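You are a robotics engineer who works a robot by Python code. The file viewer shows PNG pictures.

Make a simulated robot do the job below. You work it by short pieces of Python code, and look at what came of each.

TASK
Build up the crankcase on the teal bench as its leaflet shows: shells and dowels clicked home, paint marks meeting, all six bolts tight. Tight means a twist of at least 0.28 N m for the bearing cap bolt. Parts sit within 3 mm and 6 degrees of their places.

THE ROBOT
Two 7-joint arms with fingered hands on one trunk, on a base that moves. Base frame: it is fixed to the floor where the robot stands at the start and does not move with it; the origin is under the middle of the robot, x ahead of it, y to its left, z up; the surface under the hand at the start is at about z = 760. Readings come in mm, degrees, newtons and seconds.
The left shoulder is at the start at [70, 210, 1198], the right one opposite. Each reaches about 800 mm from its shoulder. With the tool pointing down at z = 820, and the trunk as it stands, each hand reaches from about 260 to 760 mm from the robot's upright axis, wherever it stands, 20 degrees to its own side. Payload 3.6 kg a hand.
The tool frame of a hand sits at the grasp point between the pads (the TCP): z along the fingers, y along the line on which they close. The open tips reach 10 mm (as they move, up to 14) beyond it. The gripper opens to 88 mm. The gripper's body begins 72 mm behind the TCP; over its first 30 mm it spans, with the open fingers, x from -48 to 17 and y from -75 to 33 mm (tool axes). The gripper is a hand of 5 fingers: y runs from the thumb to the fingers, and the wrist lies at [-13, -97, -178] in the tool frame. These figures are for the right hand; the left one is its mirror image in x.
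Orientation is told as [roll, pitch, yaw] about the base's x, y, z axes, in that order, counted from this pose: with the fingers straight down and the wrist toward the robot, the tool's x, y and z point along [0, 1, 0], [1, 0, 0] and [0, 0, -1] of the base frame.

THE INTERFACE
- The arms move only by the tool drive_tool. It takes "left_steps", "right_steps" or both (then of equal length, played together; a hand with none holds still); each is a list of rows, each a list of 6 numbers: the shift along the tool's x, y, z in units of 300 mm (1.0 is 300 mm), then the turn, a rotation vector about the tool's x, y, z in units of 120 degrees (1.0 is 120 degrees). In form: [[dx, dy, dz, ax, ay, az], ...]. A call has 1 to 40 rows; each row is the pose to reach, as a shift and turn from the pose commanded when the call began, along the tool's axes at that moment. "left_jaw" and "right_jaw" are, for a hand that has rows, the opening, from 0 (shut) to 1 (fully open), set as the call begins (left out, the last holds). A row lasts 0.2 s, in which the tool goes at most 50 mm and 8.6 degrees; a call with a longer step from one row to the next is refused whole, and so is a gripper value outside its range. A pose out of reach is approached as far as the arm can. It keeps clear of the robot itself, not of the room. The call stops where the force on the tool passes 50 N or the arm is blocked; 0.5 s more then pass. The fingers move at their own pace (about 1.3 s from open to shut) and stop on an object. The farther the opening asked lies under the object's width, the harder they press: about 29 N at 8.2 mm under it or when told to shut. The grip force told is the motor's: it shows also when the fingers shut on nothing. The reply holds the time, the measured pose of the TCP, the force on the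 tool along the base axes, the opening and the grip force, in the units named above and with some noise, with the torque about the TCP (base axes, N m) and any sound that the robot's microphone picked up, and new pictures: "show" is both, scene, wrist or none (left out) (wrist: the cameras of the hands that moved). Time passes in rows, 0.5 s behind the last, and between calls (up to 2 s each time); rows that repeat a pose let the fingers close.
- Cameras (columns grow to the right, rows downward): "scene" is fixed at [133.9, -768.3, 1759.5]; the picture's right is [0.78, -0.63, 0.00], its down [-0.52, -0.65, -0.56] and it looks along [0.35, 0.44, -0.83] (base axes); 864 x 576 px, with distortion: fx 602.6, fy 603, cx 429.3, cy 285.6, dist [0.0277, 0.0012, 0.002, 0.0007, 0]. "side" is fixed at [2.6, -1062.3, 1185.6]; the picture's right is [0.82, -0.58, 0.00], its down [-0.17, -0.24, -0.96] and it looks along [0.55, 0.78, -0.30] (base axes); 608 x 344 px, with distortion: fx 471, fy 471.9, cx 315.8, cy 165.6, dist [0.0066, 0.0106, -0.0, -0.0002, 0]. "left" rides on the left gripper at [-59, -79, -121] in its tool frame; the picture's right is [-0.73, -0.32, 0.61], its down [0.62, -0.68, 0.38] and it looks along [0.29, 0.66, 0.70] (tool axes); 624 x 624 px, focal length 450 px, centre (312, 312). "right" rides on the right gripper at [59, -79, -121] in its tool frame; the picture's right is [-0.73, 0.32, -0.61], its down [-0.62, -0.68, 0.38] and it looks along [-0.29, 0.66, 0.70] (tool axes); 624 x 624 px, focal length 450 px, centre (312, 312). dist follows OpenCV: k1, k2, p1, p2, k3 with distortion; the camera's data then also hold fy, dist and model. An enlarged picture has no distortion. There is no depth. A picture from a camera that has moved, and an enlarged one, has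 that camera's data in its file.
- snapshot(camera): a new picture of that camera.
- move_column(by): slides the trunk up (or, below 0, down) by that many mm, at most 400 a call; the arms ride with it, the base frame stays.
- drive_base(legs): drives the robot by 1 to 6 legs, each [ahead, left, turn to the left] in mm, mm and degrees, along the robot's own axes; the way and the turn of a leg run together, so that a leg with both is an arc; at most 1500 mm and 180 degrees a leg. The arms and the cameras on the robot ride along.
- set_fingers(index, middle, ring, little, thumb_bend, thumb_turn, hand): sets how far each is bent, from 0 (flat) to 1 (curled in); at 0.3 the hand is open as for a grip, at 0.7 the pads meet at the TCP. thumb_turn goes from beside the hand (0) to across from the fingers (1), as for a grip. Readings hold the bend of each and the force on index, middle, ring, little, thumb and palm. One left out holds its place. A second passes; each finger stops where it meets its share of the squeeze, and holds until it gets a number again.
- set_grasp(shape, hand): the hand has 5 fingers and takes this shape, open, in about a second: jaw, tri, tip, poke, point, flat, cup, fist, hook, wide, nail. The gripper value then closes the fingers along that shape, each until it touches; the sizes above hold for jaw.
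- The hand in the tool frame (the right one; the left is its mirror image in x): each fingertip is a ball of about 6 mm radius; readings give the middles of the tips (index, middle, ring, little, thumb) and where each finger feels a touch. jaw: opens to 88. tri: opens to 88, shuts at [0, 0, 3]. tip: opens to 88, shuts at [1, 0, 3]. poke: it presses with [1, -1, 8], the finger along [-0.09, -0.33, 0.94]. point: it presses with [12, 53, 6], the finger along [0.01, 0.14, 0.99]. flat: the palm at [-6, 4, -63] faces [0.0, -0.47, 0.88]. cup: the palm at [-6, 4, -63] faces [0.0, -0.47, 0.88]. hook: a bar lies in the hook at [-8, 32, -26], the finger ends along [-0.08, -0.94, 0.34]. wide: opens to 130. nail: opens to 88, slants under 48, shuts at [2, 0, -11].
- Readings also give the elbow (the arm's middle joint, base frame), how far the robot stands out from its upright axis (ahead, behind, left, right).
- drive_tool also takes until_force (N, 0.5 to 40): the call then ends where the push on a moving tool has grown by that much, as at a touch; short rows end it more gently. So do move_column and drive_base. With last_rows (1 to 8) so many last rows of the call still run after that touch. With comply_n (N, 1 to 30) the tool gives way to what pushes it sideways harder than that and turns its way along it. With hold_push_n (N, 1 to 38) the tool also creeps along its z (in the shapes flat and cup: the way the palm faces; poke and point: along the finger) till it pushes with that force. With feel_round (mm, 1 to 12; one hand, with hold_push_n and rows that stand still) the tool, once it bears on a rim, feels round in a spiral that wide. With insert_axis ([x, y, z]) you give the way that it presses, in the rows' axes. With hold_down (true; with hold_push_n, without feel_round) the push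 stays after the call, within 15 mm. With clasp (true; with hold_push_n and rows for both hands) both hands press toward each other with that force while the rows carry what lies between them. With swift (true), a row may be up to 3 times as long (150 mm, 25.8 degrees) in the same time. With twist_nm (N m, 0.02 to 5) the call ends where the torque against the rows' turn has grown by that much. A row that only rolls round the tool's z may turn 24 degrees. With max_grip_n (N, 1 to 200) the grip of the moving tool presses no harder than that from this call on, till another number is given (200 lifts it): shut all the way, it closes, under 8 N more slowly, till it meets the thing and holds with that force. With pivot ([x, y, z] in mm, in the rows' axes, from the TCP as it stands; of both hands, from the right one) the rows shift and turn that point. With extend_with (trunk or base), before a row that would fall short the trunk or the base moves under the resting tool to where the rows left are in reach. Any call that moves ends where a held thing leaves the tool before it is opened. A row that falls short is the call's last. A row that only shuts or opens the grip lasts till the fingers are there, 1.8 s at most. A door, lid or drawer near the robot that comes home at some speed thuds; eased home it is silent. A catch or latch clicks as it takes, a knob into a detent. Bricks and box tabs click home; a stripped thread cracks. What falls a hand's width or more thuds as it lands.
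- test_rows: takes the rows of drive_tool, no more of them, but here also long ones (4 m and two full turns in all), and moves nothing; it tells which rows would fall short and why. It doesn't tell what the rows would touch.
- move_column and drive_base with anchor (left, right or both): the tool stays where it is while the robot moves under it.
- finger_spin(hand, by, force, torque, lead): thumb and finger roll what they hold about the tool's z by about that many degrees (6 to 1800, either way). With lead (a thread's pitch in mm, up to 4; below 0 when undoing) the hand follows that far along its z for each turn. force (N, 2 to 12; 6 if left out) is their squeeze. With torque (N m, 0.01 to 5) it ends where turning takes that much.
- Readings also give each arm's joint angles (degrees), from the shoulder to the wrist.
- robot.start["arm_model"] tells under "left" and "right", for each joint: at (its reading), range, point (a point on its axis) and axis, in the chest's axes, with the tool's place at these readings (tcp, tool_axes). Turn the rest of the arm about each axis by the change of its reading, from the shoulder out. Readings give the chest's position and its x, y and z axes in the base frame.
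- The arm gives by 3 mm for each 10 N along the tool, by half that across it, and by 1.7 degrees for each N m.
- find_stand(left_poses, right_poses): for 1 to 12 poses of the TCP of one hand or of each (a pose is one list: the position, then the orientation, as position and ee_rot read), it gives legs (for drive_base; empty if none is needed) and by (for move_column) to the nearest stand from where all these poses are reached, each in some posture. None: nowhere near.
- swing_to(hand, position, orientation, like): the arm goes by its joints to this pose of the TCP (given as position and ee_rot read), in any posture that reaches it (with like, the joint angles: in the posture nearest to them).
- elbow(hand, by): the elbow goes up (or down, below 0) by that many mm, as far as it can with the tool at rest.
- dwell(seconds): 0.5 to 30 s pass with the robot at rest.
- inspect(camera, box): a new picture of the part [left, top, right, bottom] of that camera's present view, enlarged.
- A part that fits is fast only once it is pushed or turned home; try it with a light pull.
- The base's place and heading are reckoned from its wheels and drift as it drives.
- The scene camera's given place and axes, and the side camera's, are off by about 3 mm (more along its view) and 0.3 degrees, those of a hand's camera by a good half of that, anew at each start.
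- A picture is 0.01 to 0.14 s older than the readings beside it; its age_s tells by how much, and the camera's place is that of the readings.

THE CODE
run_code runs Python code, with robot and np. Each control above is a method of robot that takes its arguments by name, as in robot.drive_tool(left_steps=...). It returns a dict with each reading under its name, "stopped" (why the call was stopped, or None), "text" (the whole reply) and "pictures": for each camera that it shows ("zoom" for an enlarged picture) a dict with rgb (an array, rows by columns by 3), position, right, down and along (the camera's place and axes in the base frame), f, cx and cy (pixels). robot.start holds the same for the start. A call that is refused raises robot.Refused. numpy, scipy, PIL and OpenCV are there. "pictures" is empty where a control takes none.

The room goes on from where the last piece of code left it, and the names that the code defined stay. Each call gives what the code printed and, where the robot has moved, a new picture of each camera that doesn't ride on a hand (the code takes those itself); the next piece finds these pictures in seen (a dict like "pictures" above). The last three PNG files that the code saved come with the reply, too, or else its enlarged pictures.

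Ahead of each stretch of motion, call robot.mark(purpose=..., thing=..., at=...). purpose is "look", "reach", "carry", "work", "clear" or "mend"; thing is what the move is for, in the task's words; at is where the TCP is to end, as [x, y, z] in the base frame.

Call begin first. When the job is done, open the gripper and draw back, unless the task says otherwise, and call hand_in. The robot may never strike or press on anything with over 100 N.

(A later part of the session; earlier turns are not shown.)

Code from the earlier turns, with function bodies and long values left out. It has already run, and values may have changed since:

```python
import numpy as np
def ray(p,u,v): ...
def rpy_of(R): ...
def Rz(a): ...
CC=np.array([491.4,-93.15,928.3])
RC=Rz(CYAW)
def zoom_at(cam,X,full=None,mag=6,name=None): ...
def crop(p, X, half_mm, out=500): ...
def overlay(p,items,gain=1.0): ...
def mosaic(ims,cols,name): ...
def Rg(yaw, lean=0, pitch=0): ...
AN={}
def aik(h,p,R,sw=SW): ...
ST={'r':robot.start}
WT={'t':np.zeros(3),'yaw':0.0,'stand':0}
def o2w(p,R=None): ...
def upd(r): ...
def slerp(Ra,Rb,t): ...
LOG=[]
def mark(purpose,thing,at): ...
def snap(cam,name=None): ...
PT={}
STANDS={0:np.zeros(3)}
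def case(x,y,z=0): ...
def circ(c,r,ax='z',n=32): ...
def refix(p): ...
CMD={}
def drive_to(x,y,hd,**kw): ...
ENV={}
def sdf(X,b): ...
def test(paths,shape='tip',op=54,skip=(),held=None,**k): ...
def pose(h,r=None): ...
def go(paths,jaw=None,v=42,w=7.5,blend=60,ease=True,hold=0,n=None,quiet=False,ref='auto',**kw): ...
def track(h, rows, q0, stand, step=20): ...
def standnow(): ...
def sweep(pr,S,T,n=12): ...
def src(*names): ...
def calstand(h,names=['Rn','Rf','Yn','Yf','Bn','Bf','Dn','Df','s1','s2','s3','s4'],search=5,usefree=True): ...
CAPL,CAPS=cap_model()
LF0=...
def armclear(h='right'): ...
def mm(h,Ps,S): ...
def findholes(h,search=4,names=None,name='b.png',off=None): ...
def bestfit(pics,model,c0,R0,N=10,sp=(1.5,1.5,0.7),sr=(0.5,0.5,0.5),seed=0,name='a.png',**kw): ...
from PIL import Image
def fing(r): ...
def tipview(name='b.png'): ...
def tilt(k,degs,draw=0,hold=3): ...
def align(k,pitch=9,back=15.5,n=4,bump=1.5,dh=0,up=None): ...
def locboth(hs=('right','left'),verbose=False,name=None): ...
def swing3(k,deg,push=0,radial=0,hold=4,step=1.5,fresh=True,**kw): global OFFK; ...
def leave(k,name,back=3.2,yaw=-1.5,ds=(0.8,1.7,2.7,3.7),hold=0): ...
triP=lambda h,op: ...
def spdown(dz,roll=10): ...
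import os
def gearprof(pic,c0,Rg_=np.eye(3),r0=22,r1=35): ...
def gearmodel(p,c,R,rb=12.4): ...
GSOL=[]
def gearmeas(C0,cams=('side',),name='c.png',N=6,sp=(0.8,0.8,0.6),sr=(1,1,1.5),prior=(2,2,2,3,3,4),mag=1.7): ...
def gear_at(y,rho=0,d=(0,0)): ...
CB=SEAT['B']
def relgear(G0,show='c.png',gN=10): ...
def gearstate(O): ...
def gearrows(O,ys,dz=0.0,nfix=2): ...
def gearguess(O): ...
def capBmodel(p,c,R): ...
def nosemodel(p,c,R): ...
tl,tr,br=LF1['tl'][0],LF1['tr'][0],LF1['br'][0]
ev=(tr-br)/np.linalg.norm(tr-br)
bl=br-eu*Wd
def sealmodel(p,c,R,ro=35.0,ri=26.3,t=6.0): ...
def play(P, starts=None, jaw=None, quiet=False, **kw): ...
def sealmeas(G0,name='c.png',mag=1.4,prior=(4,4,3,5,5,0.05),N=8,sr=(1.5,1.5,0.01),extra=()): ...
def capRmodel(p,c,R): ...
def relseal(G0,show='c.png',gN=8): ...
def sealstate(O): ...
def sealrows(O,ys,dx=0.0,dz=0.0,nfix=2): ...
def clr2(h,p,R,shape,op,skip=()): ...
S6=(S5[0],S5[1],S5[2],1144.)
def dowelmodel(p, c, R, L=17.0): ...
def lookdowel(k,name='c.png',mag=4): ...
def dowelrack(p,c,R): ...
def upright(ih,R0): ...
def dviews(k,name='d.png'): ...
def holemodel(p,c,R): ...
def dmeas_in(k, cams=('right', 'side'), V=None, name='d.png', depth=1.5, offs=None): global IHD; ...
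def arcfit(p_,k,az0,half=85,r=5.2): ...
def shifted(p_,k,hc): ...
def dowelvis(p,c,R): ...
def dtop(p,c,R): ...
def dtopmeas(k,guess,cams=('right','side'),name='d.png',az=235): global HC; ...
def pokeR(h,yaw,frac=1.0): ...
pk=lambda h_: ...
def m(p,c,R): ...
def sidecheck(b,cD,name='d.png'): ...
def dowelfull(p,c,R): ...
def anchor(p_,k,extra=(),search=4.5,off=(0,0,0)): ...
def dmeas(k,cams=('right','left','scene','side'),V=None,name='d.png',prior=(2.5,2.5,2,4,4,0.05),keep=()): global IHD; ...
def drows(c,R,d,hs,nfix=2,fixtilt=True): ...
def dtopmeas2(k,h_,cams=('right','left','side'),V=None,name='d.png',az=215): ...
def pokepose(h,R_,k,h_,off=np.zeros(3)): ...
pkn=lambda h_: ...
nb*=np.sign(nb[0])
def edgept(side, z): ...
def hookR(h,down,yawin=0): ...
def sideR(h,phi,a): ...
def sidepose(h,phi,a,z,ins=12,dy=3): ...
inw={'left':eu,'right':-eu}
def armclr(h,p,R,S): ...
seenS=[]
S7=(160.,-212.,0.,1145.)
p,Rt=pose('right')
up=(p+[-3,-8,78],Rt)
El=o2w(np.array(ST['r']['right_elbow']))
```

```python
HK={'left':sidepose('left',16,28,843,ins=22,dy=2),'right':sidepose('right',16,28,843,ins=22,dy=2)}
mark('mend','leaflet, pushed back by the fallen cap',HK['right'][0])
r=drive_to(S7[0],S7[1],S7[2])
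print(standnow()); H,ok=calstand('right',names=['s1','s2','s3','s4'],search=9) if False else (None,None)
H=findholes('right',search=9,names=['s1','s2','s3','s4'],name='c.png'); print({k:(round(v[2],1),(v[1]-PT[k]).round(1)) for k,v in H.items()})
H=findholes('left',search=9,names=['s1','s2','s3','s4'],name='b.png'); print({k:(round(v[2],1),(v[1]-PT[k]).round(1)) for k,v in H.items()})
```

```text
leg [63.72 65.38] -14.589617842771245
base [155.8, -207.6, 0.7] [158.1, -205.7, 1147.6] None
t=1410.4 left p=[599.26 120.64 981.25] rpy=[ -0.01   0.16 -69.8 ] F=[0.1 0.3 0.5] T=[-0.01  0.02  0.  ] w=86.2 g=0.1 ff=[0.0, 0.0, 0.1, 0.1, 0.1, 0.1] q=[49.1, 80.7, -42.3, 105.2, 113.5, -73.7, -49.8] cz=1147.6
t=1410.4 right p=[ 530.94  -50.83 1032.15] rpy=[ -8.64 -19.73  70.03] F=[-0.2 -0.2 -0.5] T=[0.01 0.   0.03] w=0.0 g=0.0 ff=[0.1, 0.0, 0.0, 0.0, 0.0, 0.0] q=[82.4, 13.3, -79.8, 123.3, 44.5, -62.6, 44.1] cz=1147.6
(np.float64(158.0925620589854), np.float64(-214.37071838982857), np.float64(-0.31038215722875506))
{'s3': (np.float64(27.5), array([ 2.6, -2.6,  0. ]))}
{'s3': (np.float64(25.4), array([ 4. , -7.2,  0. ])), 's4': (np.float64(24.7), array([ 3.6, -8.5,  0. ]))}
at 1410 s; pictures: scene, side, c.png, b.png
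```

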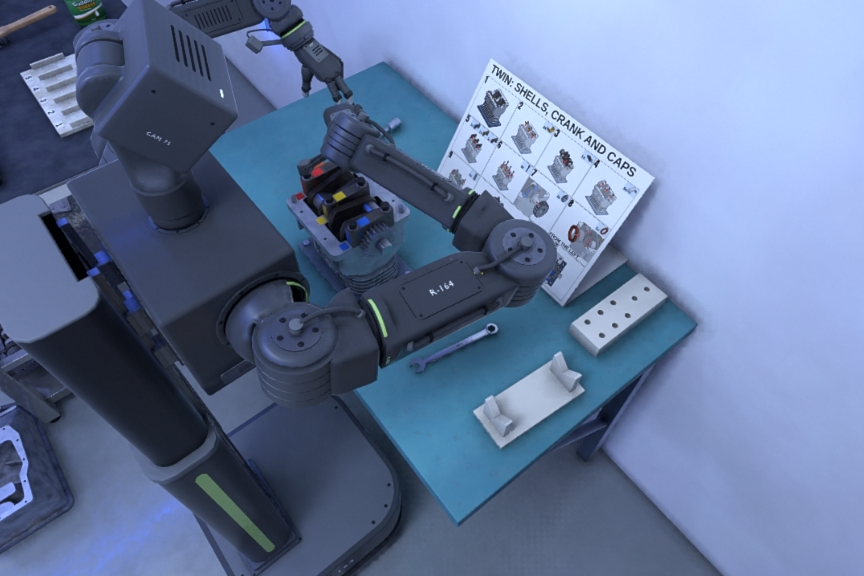

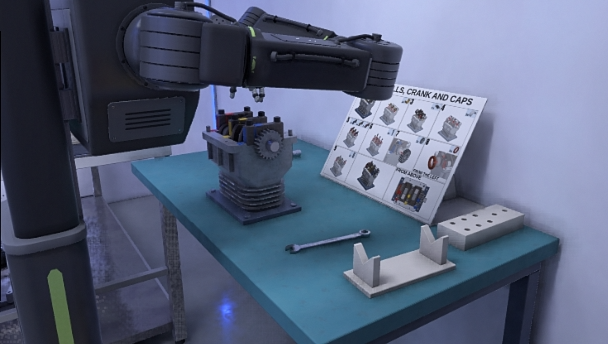

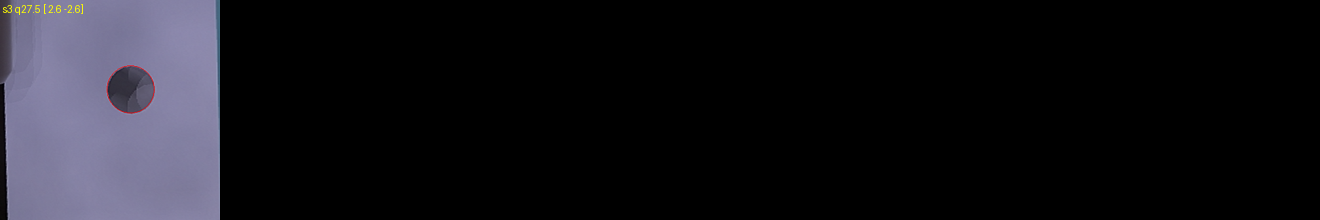

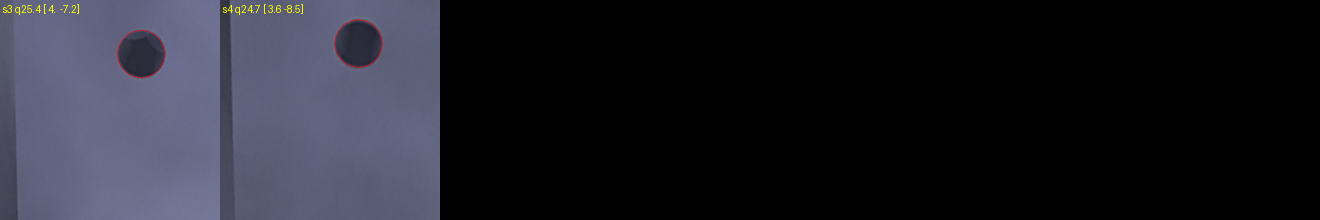

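```python
S7=(158.1,-214.4,-0.3,1147.)
OFH={'left':np.array([3.5,-5.5,0]),'right':np.array([2.6,-2.6,0])}
HK={h:(HK[h][0]+OFH[h],HK[h][1]) for h in HK}
PRE={h:(HK[h][0]-inw[h]*72+np.array([-2,0,26]),HK[h][1]) for h in HK}
for h in HK:
    print(h,HK[h][0],rpy_of(HK[h][1]),[round(mm(h,[(HK[h][0]+[dx,0,0],HK[h][1])],S7)) for dx in(8,0,-62)],clr2(h,*HK[h],'jaw',36),armclr(h,*HK[h],S7),armclr(h,HK[h][0]+[-62,0,0],HK[h][1],S7),'| pre',round(mm(h,[PRE[h]],S7)),clr2(h,*PRE[h],'jaw',88))
p,Rt=pose('right'); pl,Rl=pose('left')
pathR=[(np.array([610,-200,1045.]),slerp(Rt,PRE['right'][1],0.25)),(np.array([720,-440,985.]),slerp(Rt,PRE['right'][1],0.72)),(PRE['right'][0]+[-14,-6,30],PRE['right'][1]),PRE['right']]
pathL=[(np.array([700,95,945.]),slerp(Rl,PRE['left'][1],0.55)),PRE['left']]
P=test({'right':pathR,'left':pathL},shape={'right':'poke','left':'tri'},op={'right':0,'left':86})
for h in P:
    v,Q=track(h,P[h],ST['r'][h+'_joint angles'],S7); print(h,round(v,1),None if Q is None else Q[-1].round())
```

```text
left [804.91 -47.29 842.  ] [-53.22  27.63  17.26] [49, 50, 54] [(8.2, 'leaflet', (0, -24, 3)), (47.1, 'bench', (36, 24, -14))] (33, 109) (56, 74) | pre 42 [(53.4, 'leaflet', (0, -50, 3)), (61.2, 'bench', (36, 50, -14))]
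right [ 798.4  -417.79  842.07] [ 53.49  27.69 -19.  ] [47, 48, 54] [(9.0, 'leaflet', (0, -24, 3)), (24.6, 'rack', (-36, 22, -31))] (68, 112) (79, 95) | pre 40 [(26.6, 'rack', (-36, 50, -14)), (57.5, 'leaflet', (0, -50, 3))]
18 rows: ['every row is in reach']
right hand clearance {} 
   arm (min,max over elbow, row) {} 
   margins [19, 17, 16, 16, 18, 19, 22, 25, 29, 34, 39, 45, 45, 44, 42, 41, 40, 40]
left hand clearance {} 
   arm (min,max over elbow, row) {} 
   margins [30, 30, 30, 27, 24, 25, 27, 28, 29, 31, 32, 33, 35, 37, 38, 40, 41, 41]
right 16.6 [ 45.  39. -29.  62.  81. -63.  44.]
left 6.9 [ 43.  31. -19.  64.  69. -69.  45.]
at 1410 s; pictures: scene, side
```

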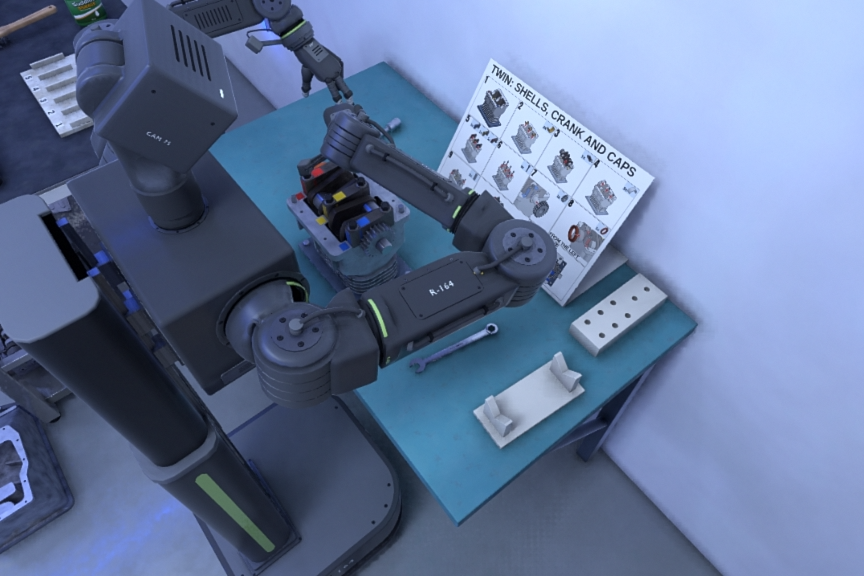

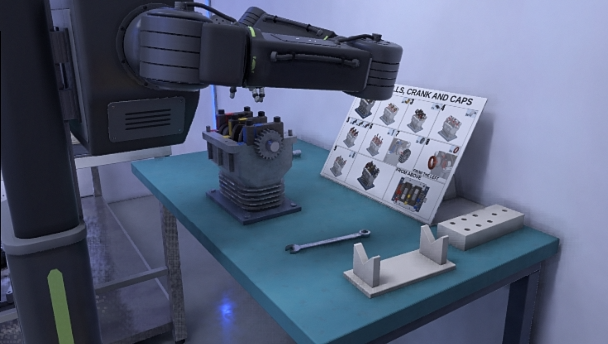

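```python
r=go({'right':pathR,'left':pathL})
r=upd(robot.set_grasp(shape='jaw',hand='right')); r=upd(robot.set_grasp(shape='jaw',hand='left'))
print(armclear('right'),armclear('left'))
ims=[]
for h in('left','right'):
    f=refix(snap(h)); e0,e1=edgept(h,765)+OFH[h],edgept(h,1020)+OFH[h]
    ims.append(overlay(f,[([np.linspace(e0,e1,12),np.linspace(e0,e0+inw[h]*100,5)],np.zeros(3),np.eye(3))],1.2))
mosaic(ims,2,'d.png')
```

```text
t=1415.4 right p=[ 796.38 -489.44  867.68] rpy=[ 53.54  27.66 -18.64] F=[ 0.1 -0.3 -0.4] T=[ 0.01 -0.02 -0.02] w=0.0 g=0.0 ff=[0.0, 0.0, 0.1, 0.0, 0.0, 0.0] q=[59.7, 50.1, -65.8, 64.0, 106.8, -47.0, 43.8] cz=1147.5
   err [ 1.14  0.34 -0.26] 0.34 meas-cmd [ 1.54  0.49 -0.35] 0.47 rows 18
t=1415.4 left p=[804.46  24.97 867.47] rpy=[-53.32  27.66  17.17] F=[ 0.7 -0.3 -0.5] T=[ 0.03 -0.06 -0.03] w=86.2 g=0.1 ff=[0.0, 0.1, 0.0, 0.0, 0.0, 0.0] q=[54.9, 45.6, -55.6, 65.1, 96.1, -50.5, 48.4] cz=1147.5
   err [ 0.39  0.26 -0.65] 0.1 meas-cmd [ 0.52  0.37 -0.88] 0.14 rows 18
[(146, 'v2'), (165, 'rack'), (177, 'v1')] [(132, 'kflange'), (139, 'seal'), (148, 'hRn')]
at 1417 s; pictures: scene, side, d.png
```

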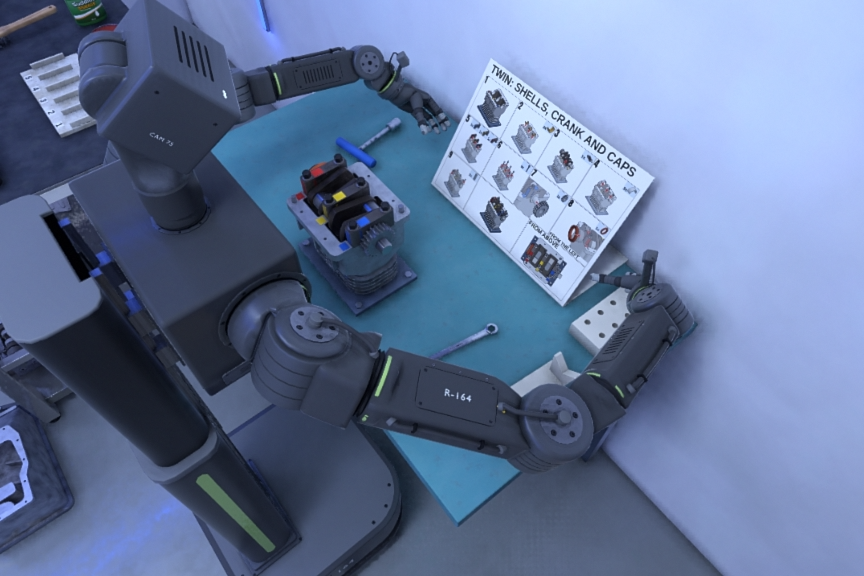

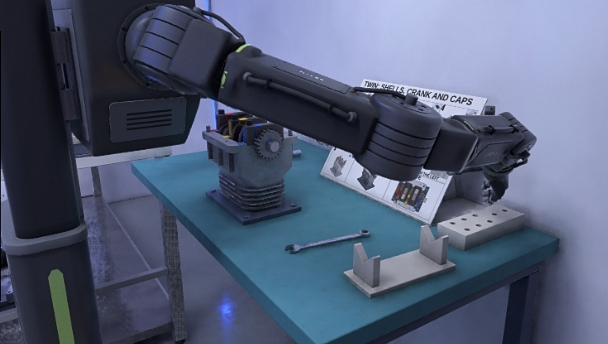

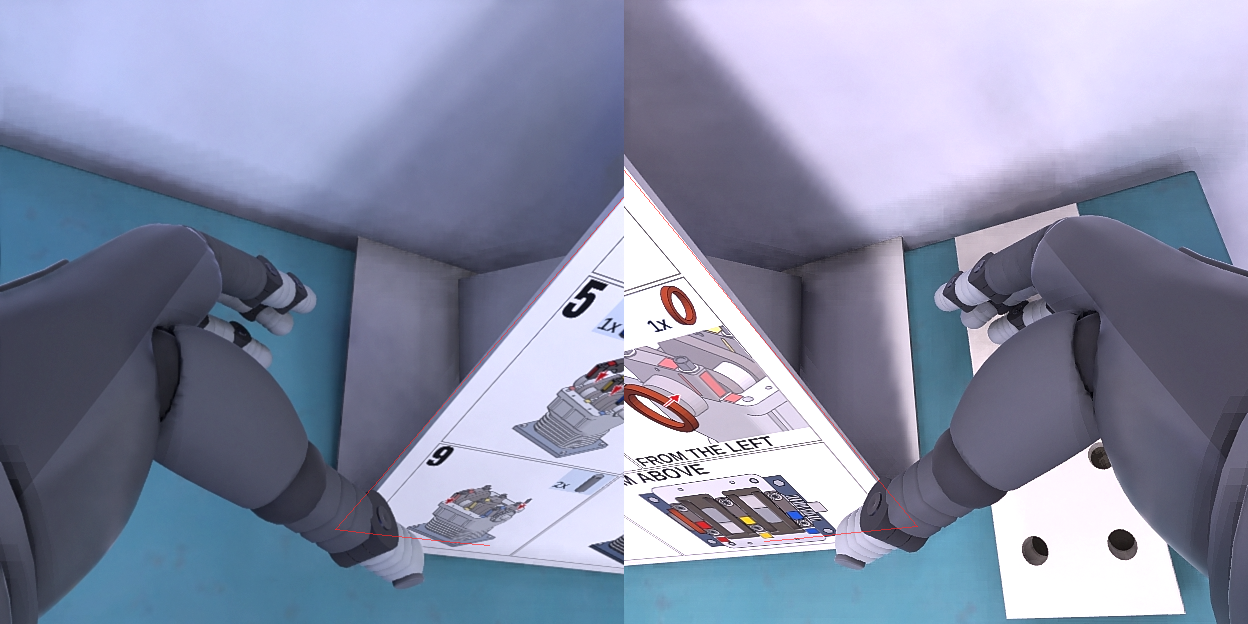

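```python
HK2={h:(HK[h][0]-nb*8,HK[h][1]) for h in HK}
paths={h:[(HK2[h][0]-inw[h]*42+ev*9+nb*3,HK[h][1]),HK2[h]] for h in HK}
P=test(paths,shape='jaw',op=42,n=6)
r=go(paths,jaw={'left':42/88,'right':42/88},n=6)
ims=[np.clip(snap(h)['rgb']*1.2,0,255).astype(np.uint8) for h in('left','right')]; mosaic(ims,2,'d.png')
print(armclear('right'),armclear('left'))
```

```text
6 rows: ['every row is in reach']
left hand clearance {'leaflet': (7.9, 5, (36, 27, -14))} 
   arm (min,max over elbow, row) {} 
   margins [42, 44, 47, 49, 50, 50]
right hand clearance {'leaflet': (11.3, 5, (-23, 27, 3)), 'rack': (19.1, 3, (-36, 27, -14))} 
   arm (min,max over elbow, row) {} 
   margins [41, 43, 44, 46, 49, 50]
t=1419.0 left p=[797.77 -48.6  844.63] rpy=[-53.36  27.65  17.18] F=[ 0.  -0.4 -0.1] T=[-0.04  0.04  0.01] w=42.1 g=0.1 ff=[0.0, 0.0, 0.1, 0.1, 0.1, 0.1] q=[54.6, 42.0, -62.0, 71.8, 87.8, -43.3, 61.3] cz=1147.4
   err [-0.13 -1.42 -1.23] 0.12 meas-cmd [-0.15 -1.92 -1.67] 0.17 rows 6
t=1419.0 right p=[ 792.44 -417.12  845.89] rpy=[ 53.45  27.6  -19.08] F=[ 1.1 -0.8 -0.5] T=[ 0.01  0.01 -0.04] w=41.9 g=0.1 ff=[0.1, 0.1, 0.0, 0.0, 0.0, 0.0] q=[58.9, 46.7, -70.3, 72.0, 96.2, -39.1, 58.5] cz=1147.4
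   err [ 1.05  0.56 -0.05] 0.11 meas-cmd [ 1.4   0.78 -0.07] 0.16 rows 6
[(120, 'v2'), (128, 'leaflet'), (135, 'rack')] [(92, 'kflange'), (96, 'seal'), (98, 'flange')]
at 1419 s; pictures: scene, side, d.png
```

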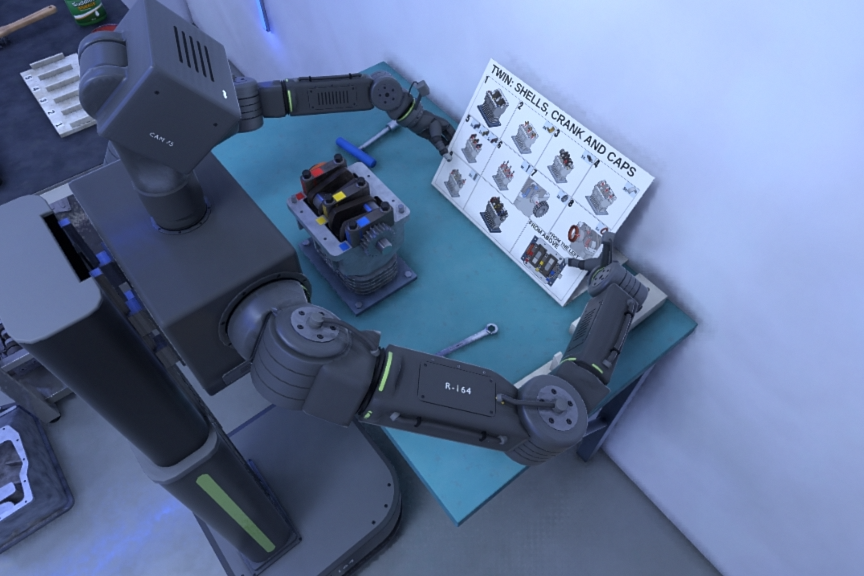

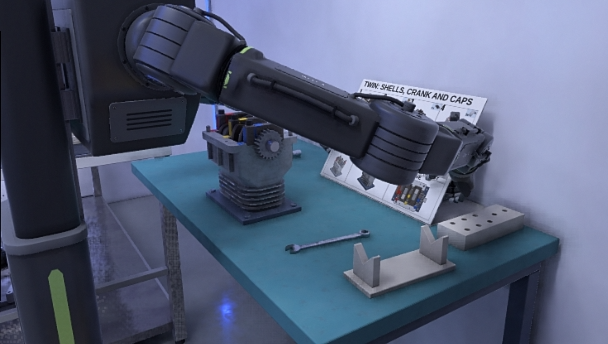

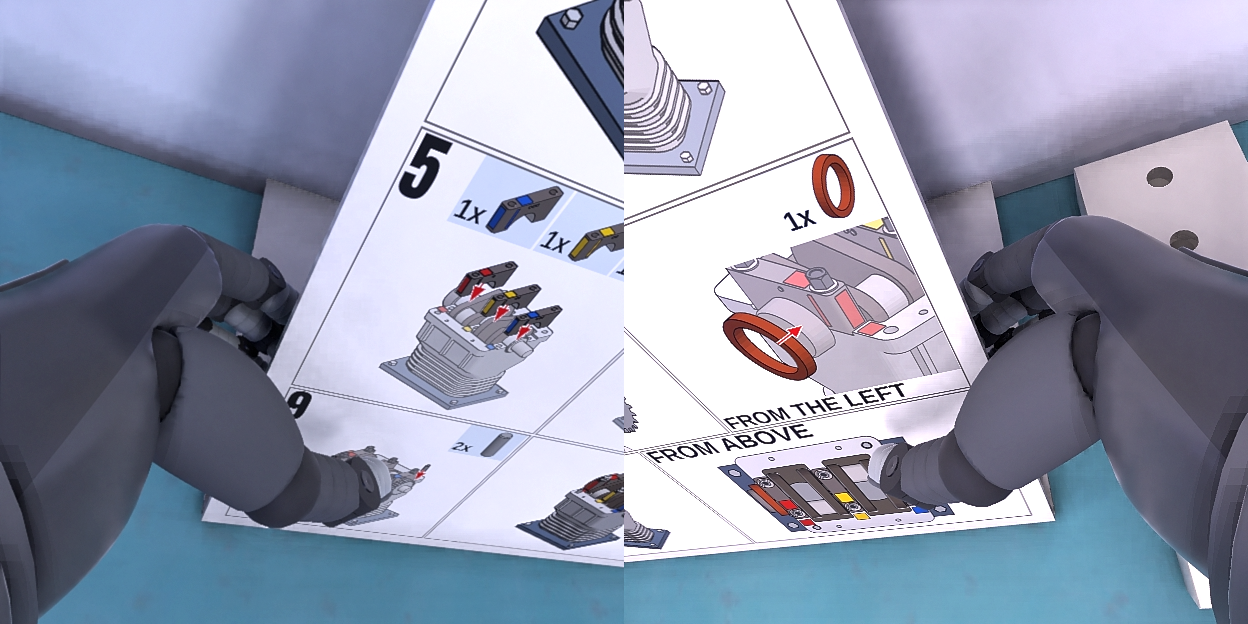

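```python
def pull(ds,**kw):
    st={h:o2w(*CMD[h]) for h in('left','right')}
    return play({h:[(st[h][0]+np.array(d_ if not isinstance(d_,dict) else d_[h]),st[h][1]) for d_ in ds] for h in st},starts=st,**kw)
def leafnow(name='d.png'):
    s=snap('scene'); ims=[]
    z=zoom_at('scene',np.array([800,-230,890.]),None,2)
    L0=np.array([LF0[k][0] for k in('tl','tr','br','bl','tl')]); L1=np.array([tl,tr,br,bl,tl])
    im=overlay(z,[([np.vstack([np.linspace(L0[i],L0[i+1],8) for i in range(4)])],np.zeros(3),np.eye(3))],1.1); im.save(name); return z
mark('mend','leaflet, back to where it stood',pose('right')[0]+[-60,8,0])
r=pull([[-x,0.13*max(0,x-9),0] for x in (4,9,14,19,24,29,34)],until_force=6)
z=leafnow()
```

```text
t=1421.1 left p=[763.63 -45.46 844.89] rpy=[-53.36  27.61  17.18] F=[-0.3 -0.5 -0.1] T=[ 0.    0.   -0.02] w=42.2 g=0.1 ff=[0.0, 0.0, 0.5, 0.0, 0.1, 0.0] q=[51.2, 48.1, -62.2, 82.5, 84.3, -41.2, 67.7] cz=1147.4
   err [-0.23 -1.05 -0.55] 0.09
t=1421.1 right p=[ 758.88 -413.76  846.02] rpy=[ 53.49  27.6  -19.08] F=[ 0.  -0.6  0.5] T=[ 0.   -0.01 -0.02] w=41.9 g=0.1 ff=[0.0, 0.1, 0.3, 0.1, 0.1, 0.0] q=[56.8, 52.6, -71.6, 82.8, 91.4, -36.2, 66.2] cz=1147.4
   err [1.13 0.48 0.1 ] 0.08
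at 1421 s; pictures: scene, side, d.png
```

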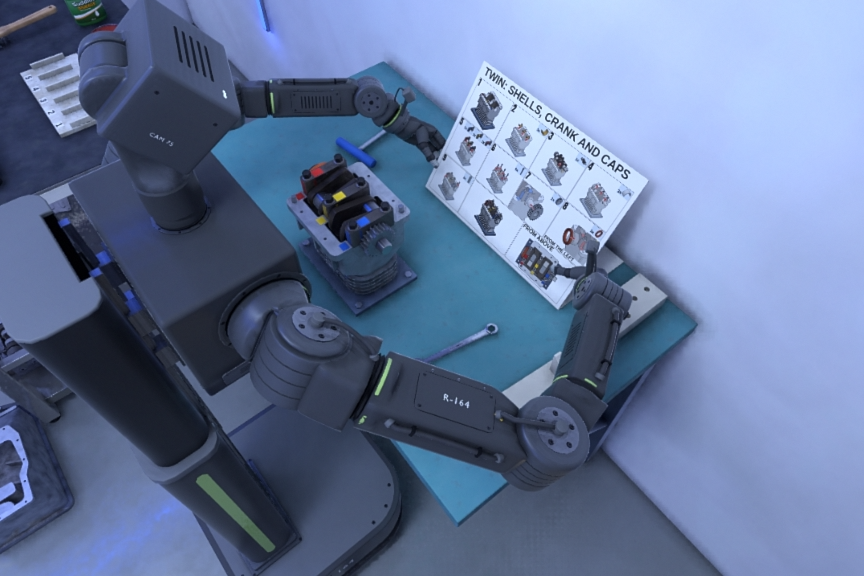

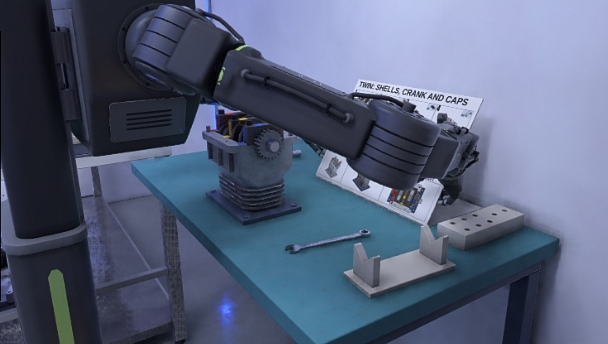

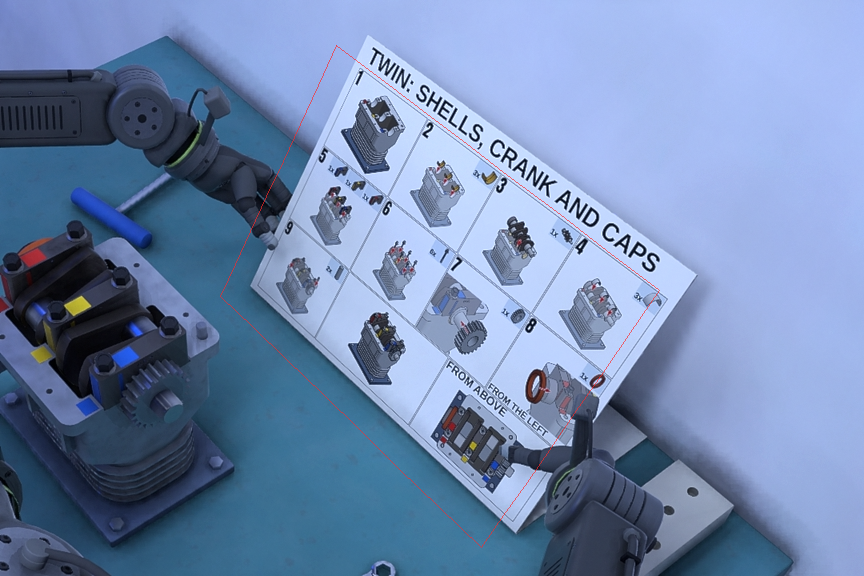

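```python
rem={}
for k,uv in (('tl',(368,36)),('tr',(697,274)),('br',(517,533)),('bl',(251,287))):
    o,d_=ray(z,*uv); z0=LF0[k][0][2]; X=o+d_*(z0-o[2])/d_[2]; rem[k]=LF0[k][0]-X; print(k,X.round(1),rem[k].round(1))
dl=(rem['tl']+rem['bl'])/2; dr=(rem['tr']+rem['br'])/2; dy=(dl[1]+dr[1])/2
D={'left':np.array([dl[0],dy,0]),'right':np.array([dr[0],dy,0])}; print(D)
for h in D: print(h,clr2(h,pose(h)[0]+D[h],pose(h)[1],'jaw',42,('leaflet',)))
r=pull([{h:D[h]*s for h in D} for s in (0.13,0.3,0.47,0.64,0.8,0.93,1.0)],until_force=6)
z=leafnow(); print(armclear('left'),armclear('right'))
```

```text
tl [ 883.5  -21.7 1025.6] [-34.6   7.9   0. ]
tr [ 883.1 -438.5 1023.8] [-39.2   7.1   0. ]
br [ 734.8 -437.3  759.8] [-39.4   9.8   0. ]
bl [738.  -16.1 759.8] [-35.2  10.4   0. ]
{'left': array([-34.94,   8.78,   0.  ]), 'right': array([-39.3 ,   8.78,   0.  ])}
left [(48.5, 'bench', (36, 27, -14)), (74.0, 'flange', (13, -64, -134))]
right [(32.4, 'rack', (-36, 24, -31)), (49.6, 'bench', (-36, 27, -14))]
t=1423.4 left p=[729.54 -35.93 845.29] rpy=[-53.36  27.71  17.18] F=[-0.4  0.2 -0.5] T=[-0.03 -0.01 -0.03] w=42.2 g=0.1 ff=[0.0, 0.1, 0.3, 0.0, 0.0, 0.0] q=[47.7, 54.4, -61.8, 91.6, 82.2, -39.1, 72.0] cz=1147.4
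   err [0.7  0.06 0.04] 0.09
t=1423.4 right p=[ 719.47 -405.63  846.8 ] rpy=[ 53.49  27.62 -19.04] F=[ 0.2 -0.8 -0.2] T=[ 0.02 -0.03  0.03] w=41.8 g=0.1 ff=[0.1, 0.1, 0.3, 0.0, 0.0, 0.0] q=[54.5, 58.3, -72.8, 94.2, 83.9, -33.3, 76.0] cz=1147.4
   err [ 0.64 -0.34  0.85] 0.03
[(84, 'flange'), (88, 'kflange'), (92, 'seal')] [(107, 'v2'), (144, 'v1'), (153, 'rack')]
at 1423 s; pictures: scene, side, d.png
```

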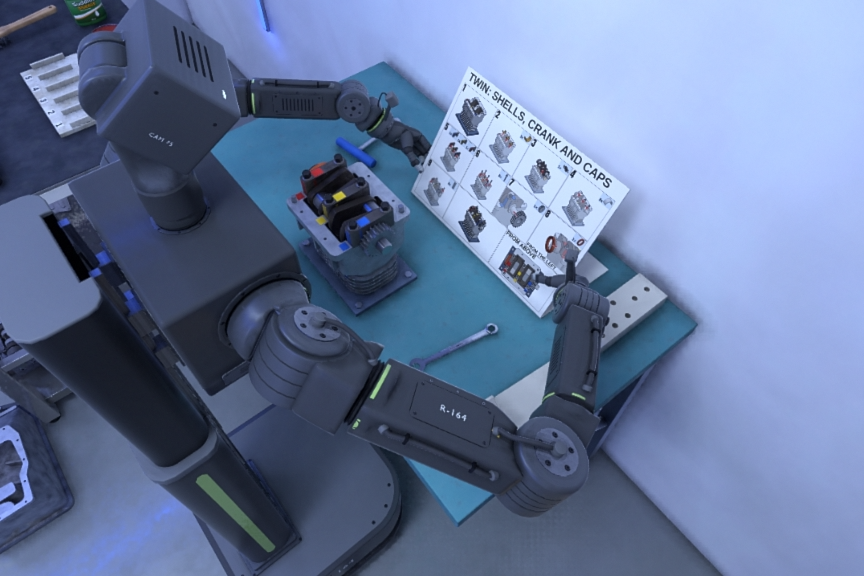

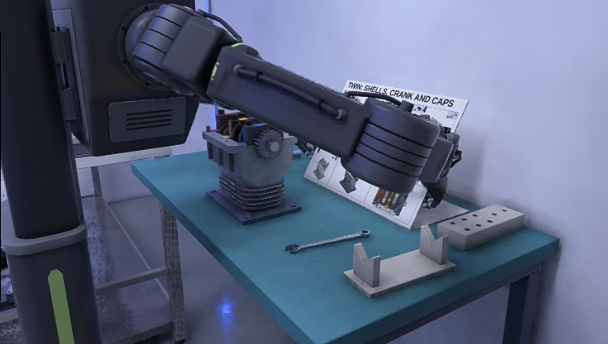

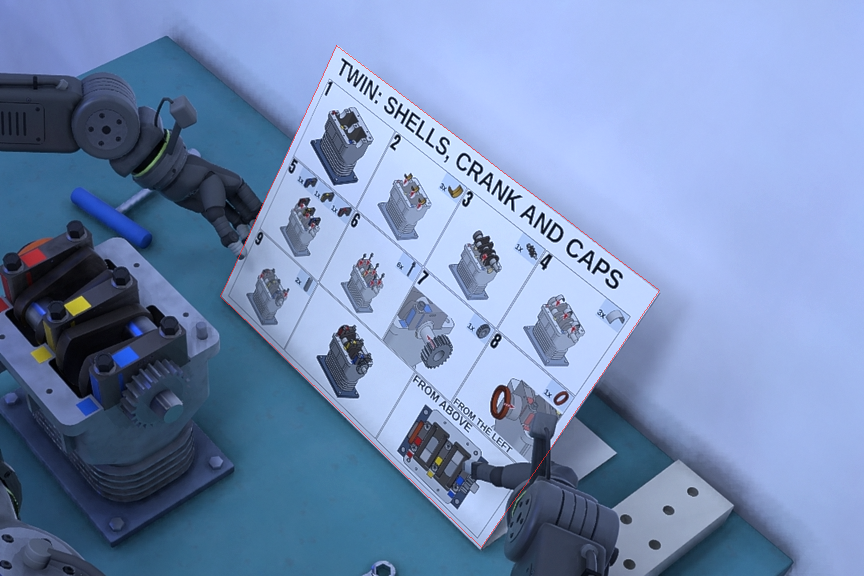

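```python
b0=ENV['leaflet']; ENV['leaflet']=(b0[0]+[-51.5,8.8,0],b0[1],b0[2])
paths={}
for h in('left','right'):
    p,Rt=pose(h); sg=1 if h=='left' else -1
    paths[h]=[(p+nb*6-inw[h]*55+ev*22,Rt),(p+np.array([-40,sg*125,110]),slerp(Rt,Rg(-25*sg),0.25)),(np.array([560,-214+sg*360,1040.]),slerp(Rt,Rg(-25*sg),0.6))]
P=test(paths,shape='jaw',op=88)
for h in P:
    v,Q=track(h,P[h],ST['r'][h+'_joint angles'],S7); print(h,round(v,1),None if Q is None else Q[-1].round(),[np.round(q_[0]-pose(h)[0]).tolist() for q_ in P[h][:4]])
```

```text
11 rows: ['every row is in reach']
left hand clearance {'leaflet': (22.1, 0, (-6, 49, -19))} 
   arm (min,max over elbow, row) {} 
   margins [53, 50, 47, 44, 40, 35, 37, 32, 28, 26, 25]
right hand clearance {'leaflet': (17.9, 0, (5, 49, -8)), 'rack': (15.7, 0, (-36, 50, -14))} 
   arm (min,max over elbow, row) {} 
   margins [51, 51, 48, 45, 39, 36, 38, 33, 29, 26, 25]
left 20.9 [ 55. 102. -48. 118. 112. -58.  19.] [[4.0, 14.0, 4.0], [9.0, 41.0, 16.0], [1.0, 70.0, 40.0], [-14.0, 92.0, 66.0]]
right 21.5 [ 36. 107. -34. 118. 118. -51.  16.] [[4.0, -14.0, 4.0], [8.0, -41.0, 15.0], [1.0, -69.0, 38.0], [-13.0, -91.0, 64.0]]
at 1423 s; pictures: scene, side
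```

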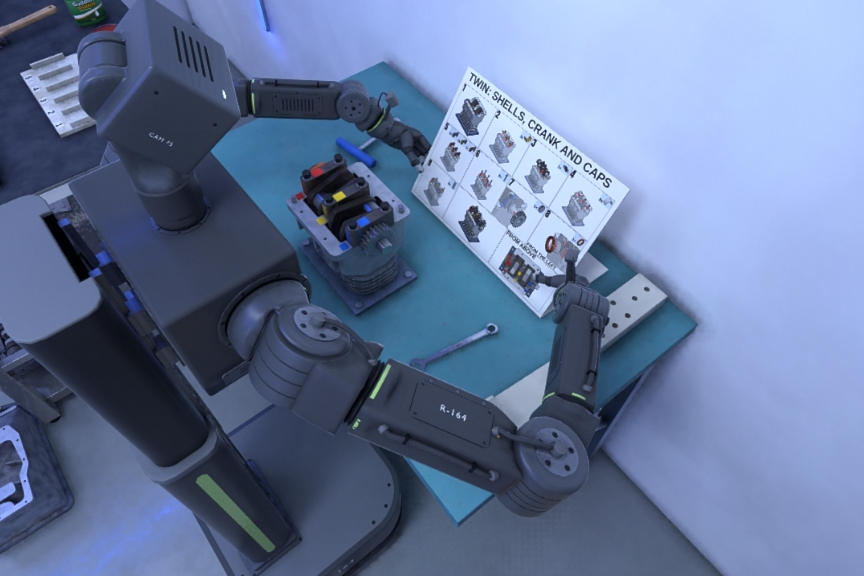

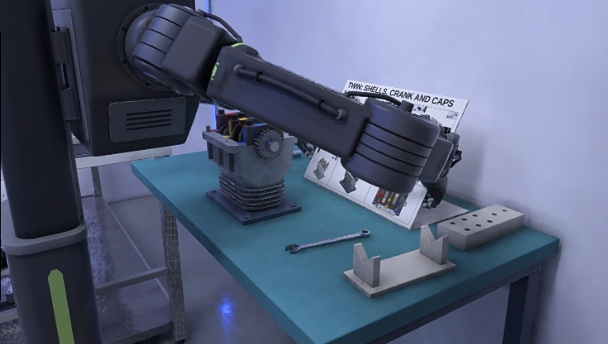

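```python
for h in paths: paths[h][-1]=(paths[h][-1][0]+[25,15 if h=='left' else 0,0],paths[h][-1][1])
mark('clear','leaflet',paths['right'][-1][0])
r=go(paths,jaw={'left':1.0,'right':1.0})
a=zoom_at('scene',case(0,0,0),None,4,'b.png'); b=zoom_at('side',case(0,0,-20),None,4); Image.fromarray(np.clip(b['rgb']*1.3,0,255).astype(np.uint8)).resize((1216,688)).save('c.png')
z=leafnow()
```

```text
t=1426.0 left p=[ 585.46  161.46 1040.17] rpy=[-22.99   6.26  -5.45] F=[0.8 0.5 0. ] T=[ 0.    0.01 -0.02] w=80.6 g=0.1 ff=[0.1, 0.0, 0.0, 0.1, 0.0, 0.0] q=[54.1, 97.5, -46.3, 111.4, 110.9, -61.0, 16.7] cz=1149.3
   err [0.46 0.46 0.17] 0.24 meas-cmd [0.62 0.64 0.23] 0.33 rows 10
t=1426.0 right p=[ 584.74 -573.92 1040.47] rpy=[23.2   6.17  4.77] F=[-0.7  0.   0.2] T=[-0.02 -0.01 -0.01] w=83.0 g=0.0 ff=[0.1, 0.1, 0.0, 0.0, 0.0, 0.1] q=[65.9, 94.5, -56.0, 113.9, 106.7, -62.4, 22.3] cz=1149.3
   err [-0.26  0.08  0.47] 0.29 meas-cmd [-0.35  0.1   0.64] 0.39 rows 10
at 1431 s; pictures: scene, side, b.png, c.png, d.png
```

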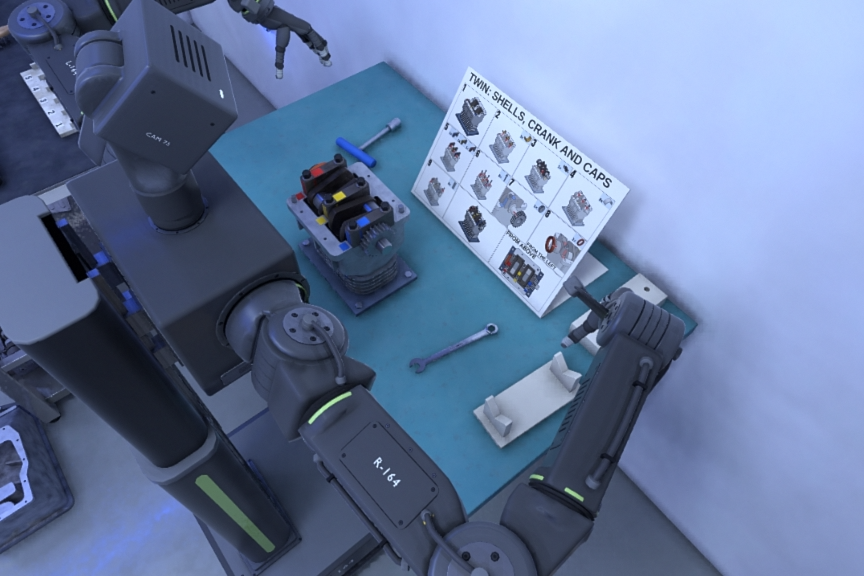

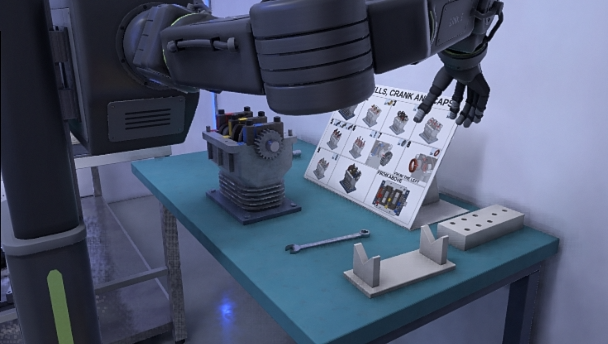

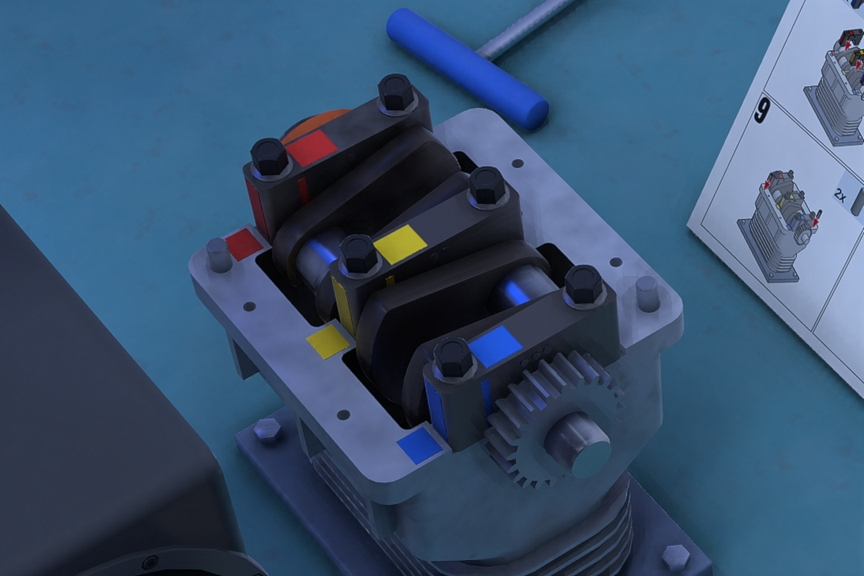

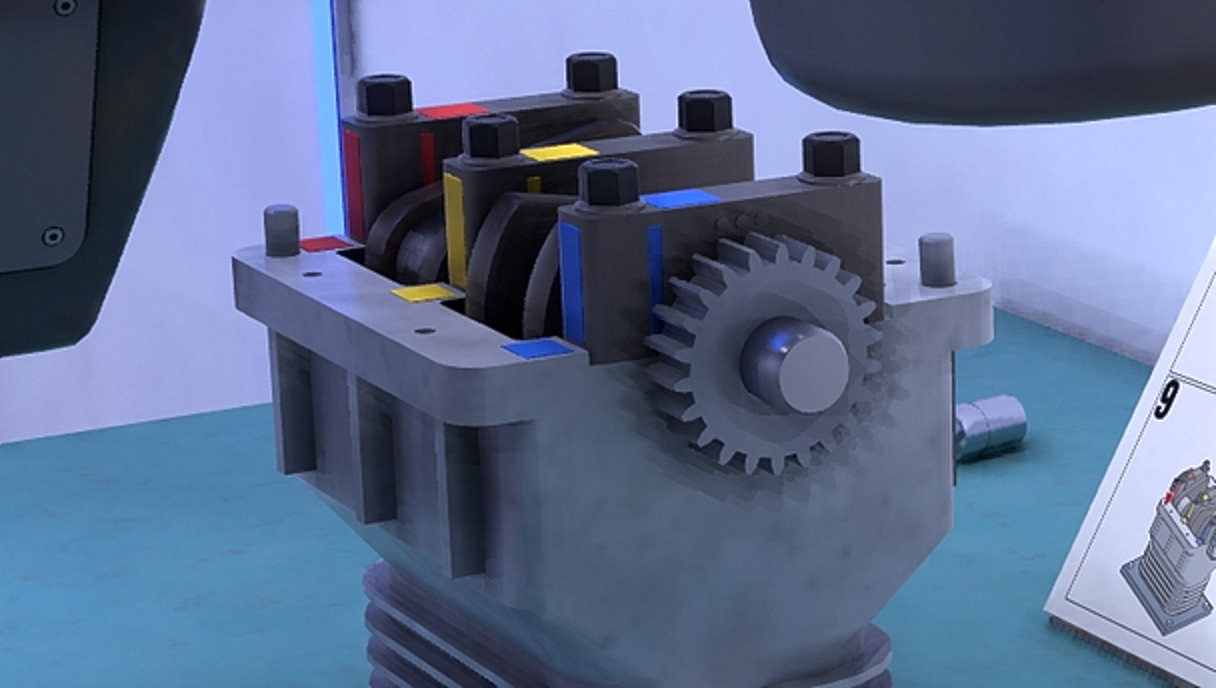

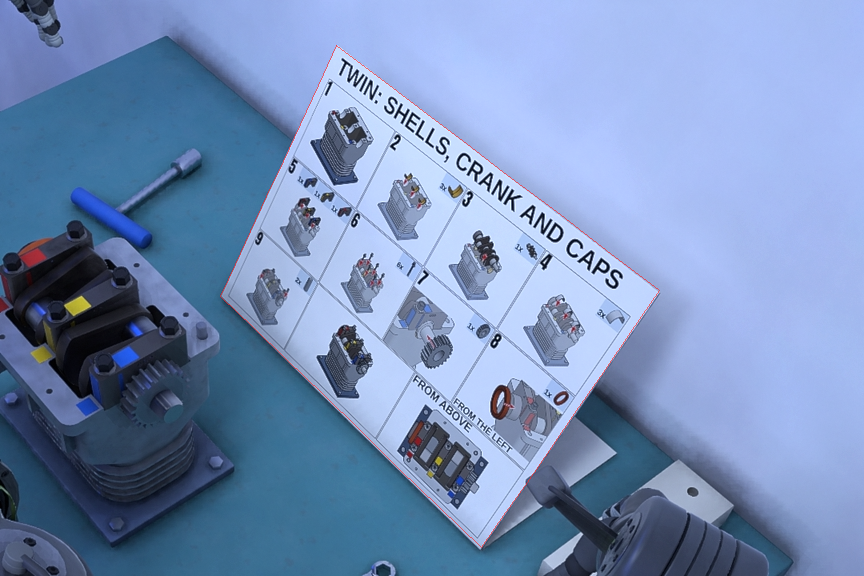

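```python
sc=zoom_at('scene',case(0,-100,0),None,6); sd=zoom_at('side',case(0,-100,0),None,6)
Rg0=RC@np.array([[1,0,0],[0,0,-1],[0,1,0.]])
best=None
for a0 in (0,4,8,12):
    c,R,s,n=bestfit([sc,sd],gearmodel,case(0,-98,0),Rg0@Rz(a0),N=4,sp=(0.7,1,0.7),sr=(0.5,0.5,1),prior=(1.5,2.5,1.5,3,3,4),hands=(),name=None,win=(1.5,1.0,0.7))
    if best is None or s>best[2]: best=(c,R,s)
print('gear',(RC.T@(best[0]-CC)).round(1),np.degrees(RC.T@best[1][:,2]).round(1)[[0,2]],round(best[2],2))
ss=zoom_at('scene',case(0,90,20),None,6)
ims=[overlay(crop(ss,case(0,91,25),35,400),[([circ([0,y,0],35,'y',48) for y in ys],CC,RC)],1.4) for ys in((85,97),)]
s0=robot.start['pictures']['scene']['rgb']; s1=snap('scene')['rgb']
mosaic([s0,s1,np.array(ims[0])],3,'_m.png'); im=Image.open('_m.png').crop((0,0,864*2+400,576)); im.resize((im.width*4//5,im.height*4//5)).save('d.png'); os.remove('_m.png')
```

```text
scores [0.27, 0.22, 0.22, 0.19]
scores [0.64, 0.64, 0.64, 0.63]
scores [0.64, 0.63, 0.36, 0.27]
scores [0.25, 0.22, 0.19, 0.19]
gear [ -0.2 -96.3  -0.7] [-0.1  0. ] 0.65
at 1436 s; pictures: d.png
```

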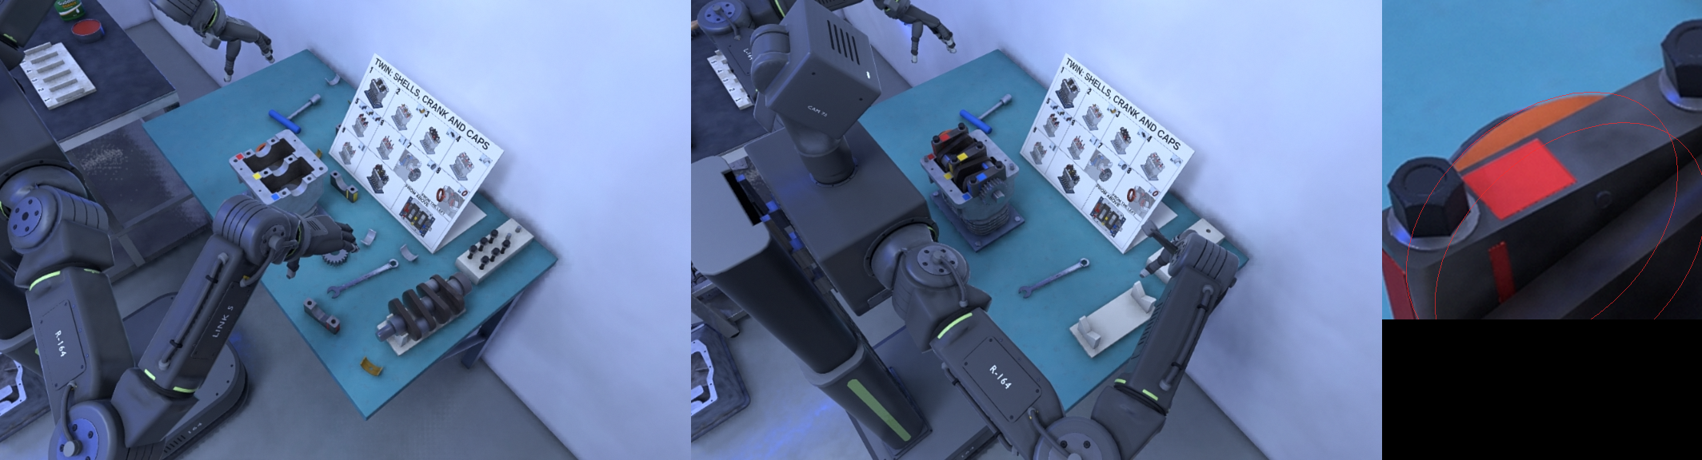

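```python
res={}
for nm,p_ in(('scene',sc),('side',sd)):
    cg,Rr,s,n=bestfit([p_],gearmodel,case(0,-97.5,0),best[1],N=6,sp=(0.3,1,0.3),sr=(0.1,0.1,1),prior=(0.3,3,0.3,0.3,0.3,3),hands=(),name=None,win=(1.5,1.0,0.6))
    cn,Rn,s2,n2=bestfit([p_],lambda p,c,R:([circ([0,0,0],11.2,'y',40)],[]),case(0,-125,0),RC,N=8,sp=(0.3,1.2,0.3),sr=(0.01,0.01,0.01),prior=(0.3,3,0.3,0.05,0.05,0.05),hands=(),name=None,win=(1.2,0.8,0.5))
    cc,Rc,s3,n3=bestfit([p_],lambda p,c,R:(list(CAPL),list(CAPS)),*CB,N=8,sp=(0.3,1,0.3),sr=(0.01,0.01,0.01),prior=(0.3,3,0.3,0.05,0.05,0.05),hands=(),extra=[(cg,Rr,GSOL)],name=None,win=(1.2,0.8,0.5))
    print(nm,'gear',(RC.T@(cg-CC)).round(2),round(s,2),'nose end',(RC.T@(cn-CC)).round(2),round(s2,2),'cap',(RC.T@(cc-CC)).round(2),round(s3,2))
    res[nm]=overlay(crop(p_,case(0,-105,8),48,700),[(gearmodel(p_,cg,Rr)[0][:1]+gearmodel(p_,cg,Rr)[0][2:3],cg,Rr),([circ([0,0,0],11.2,'y',40)],cn,Rn)],1.6)
mosaic(list(res.values()),2,'d.png')
```

```text
scores [0.61, 0.61, 0.61, 0.61, 0.61, 0.61]
scores [0.34, 0.29, 0.28, 0.28, 0.27, 0.26]
scores [0.56, 0.54, 0.54, 0.54, 0.54, 0.53]
scene gear [ -0.44 -96.67  -0.11] 0.61 nose end [  -0.16 -124.98   -0.07] 0.32 cap [ -0.32 -75.26  -0.04] 0.56
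scores [0.67, 0.67, 0.67, 0.67, 0.67, 0.67]
scores [0.42, 0.42, 0.41, 0.41, 0.41, 0.41]
scores [0.61, 0.6, 0.6, 0.6, 0.6, 0.6]
side gear [ -0.7  -97.41  -0.41] 0.68 nose end [   0.01 -123.34    0.14] 0.38 cap [ -0.2  -74.77   0.01] 0.61
at 1436 s; pictures: d.png
```

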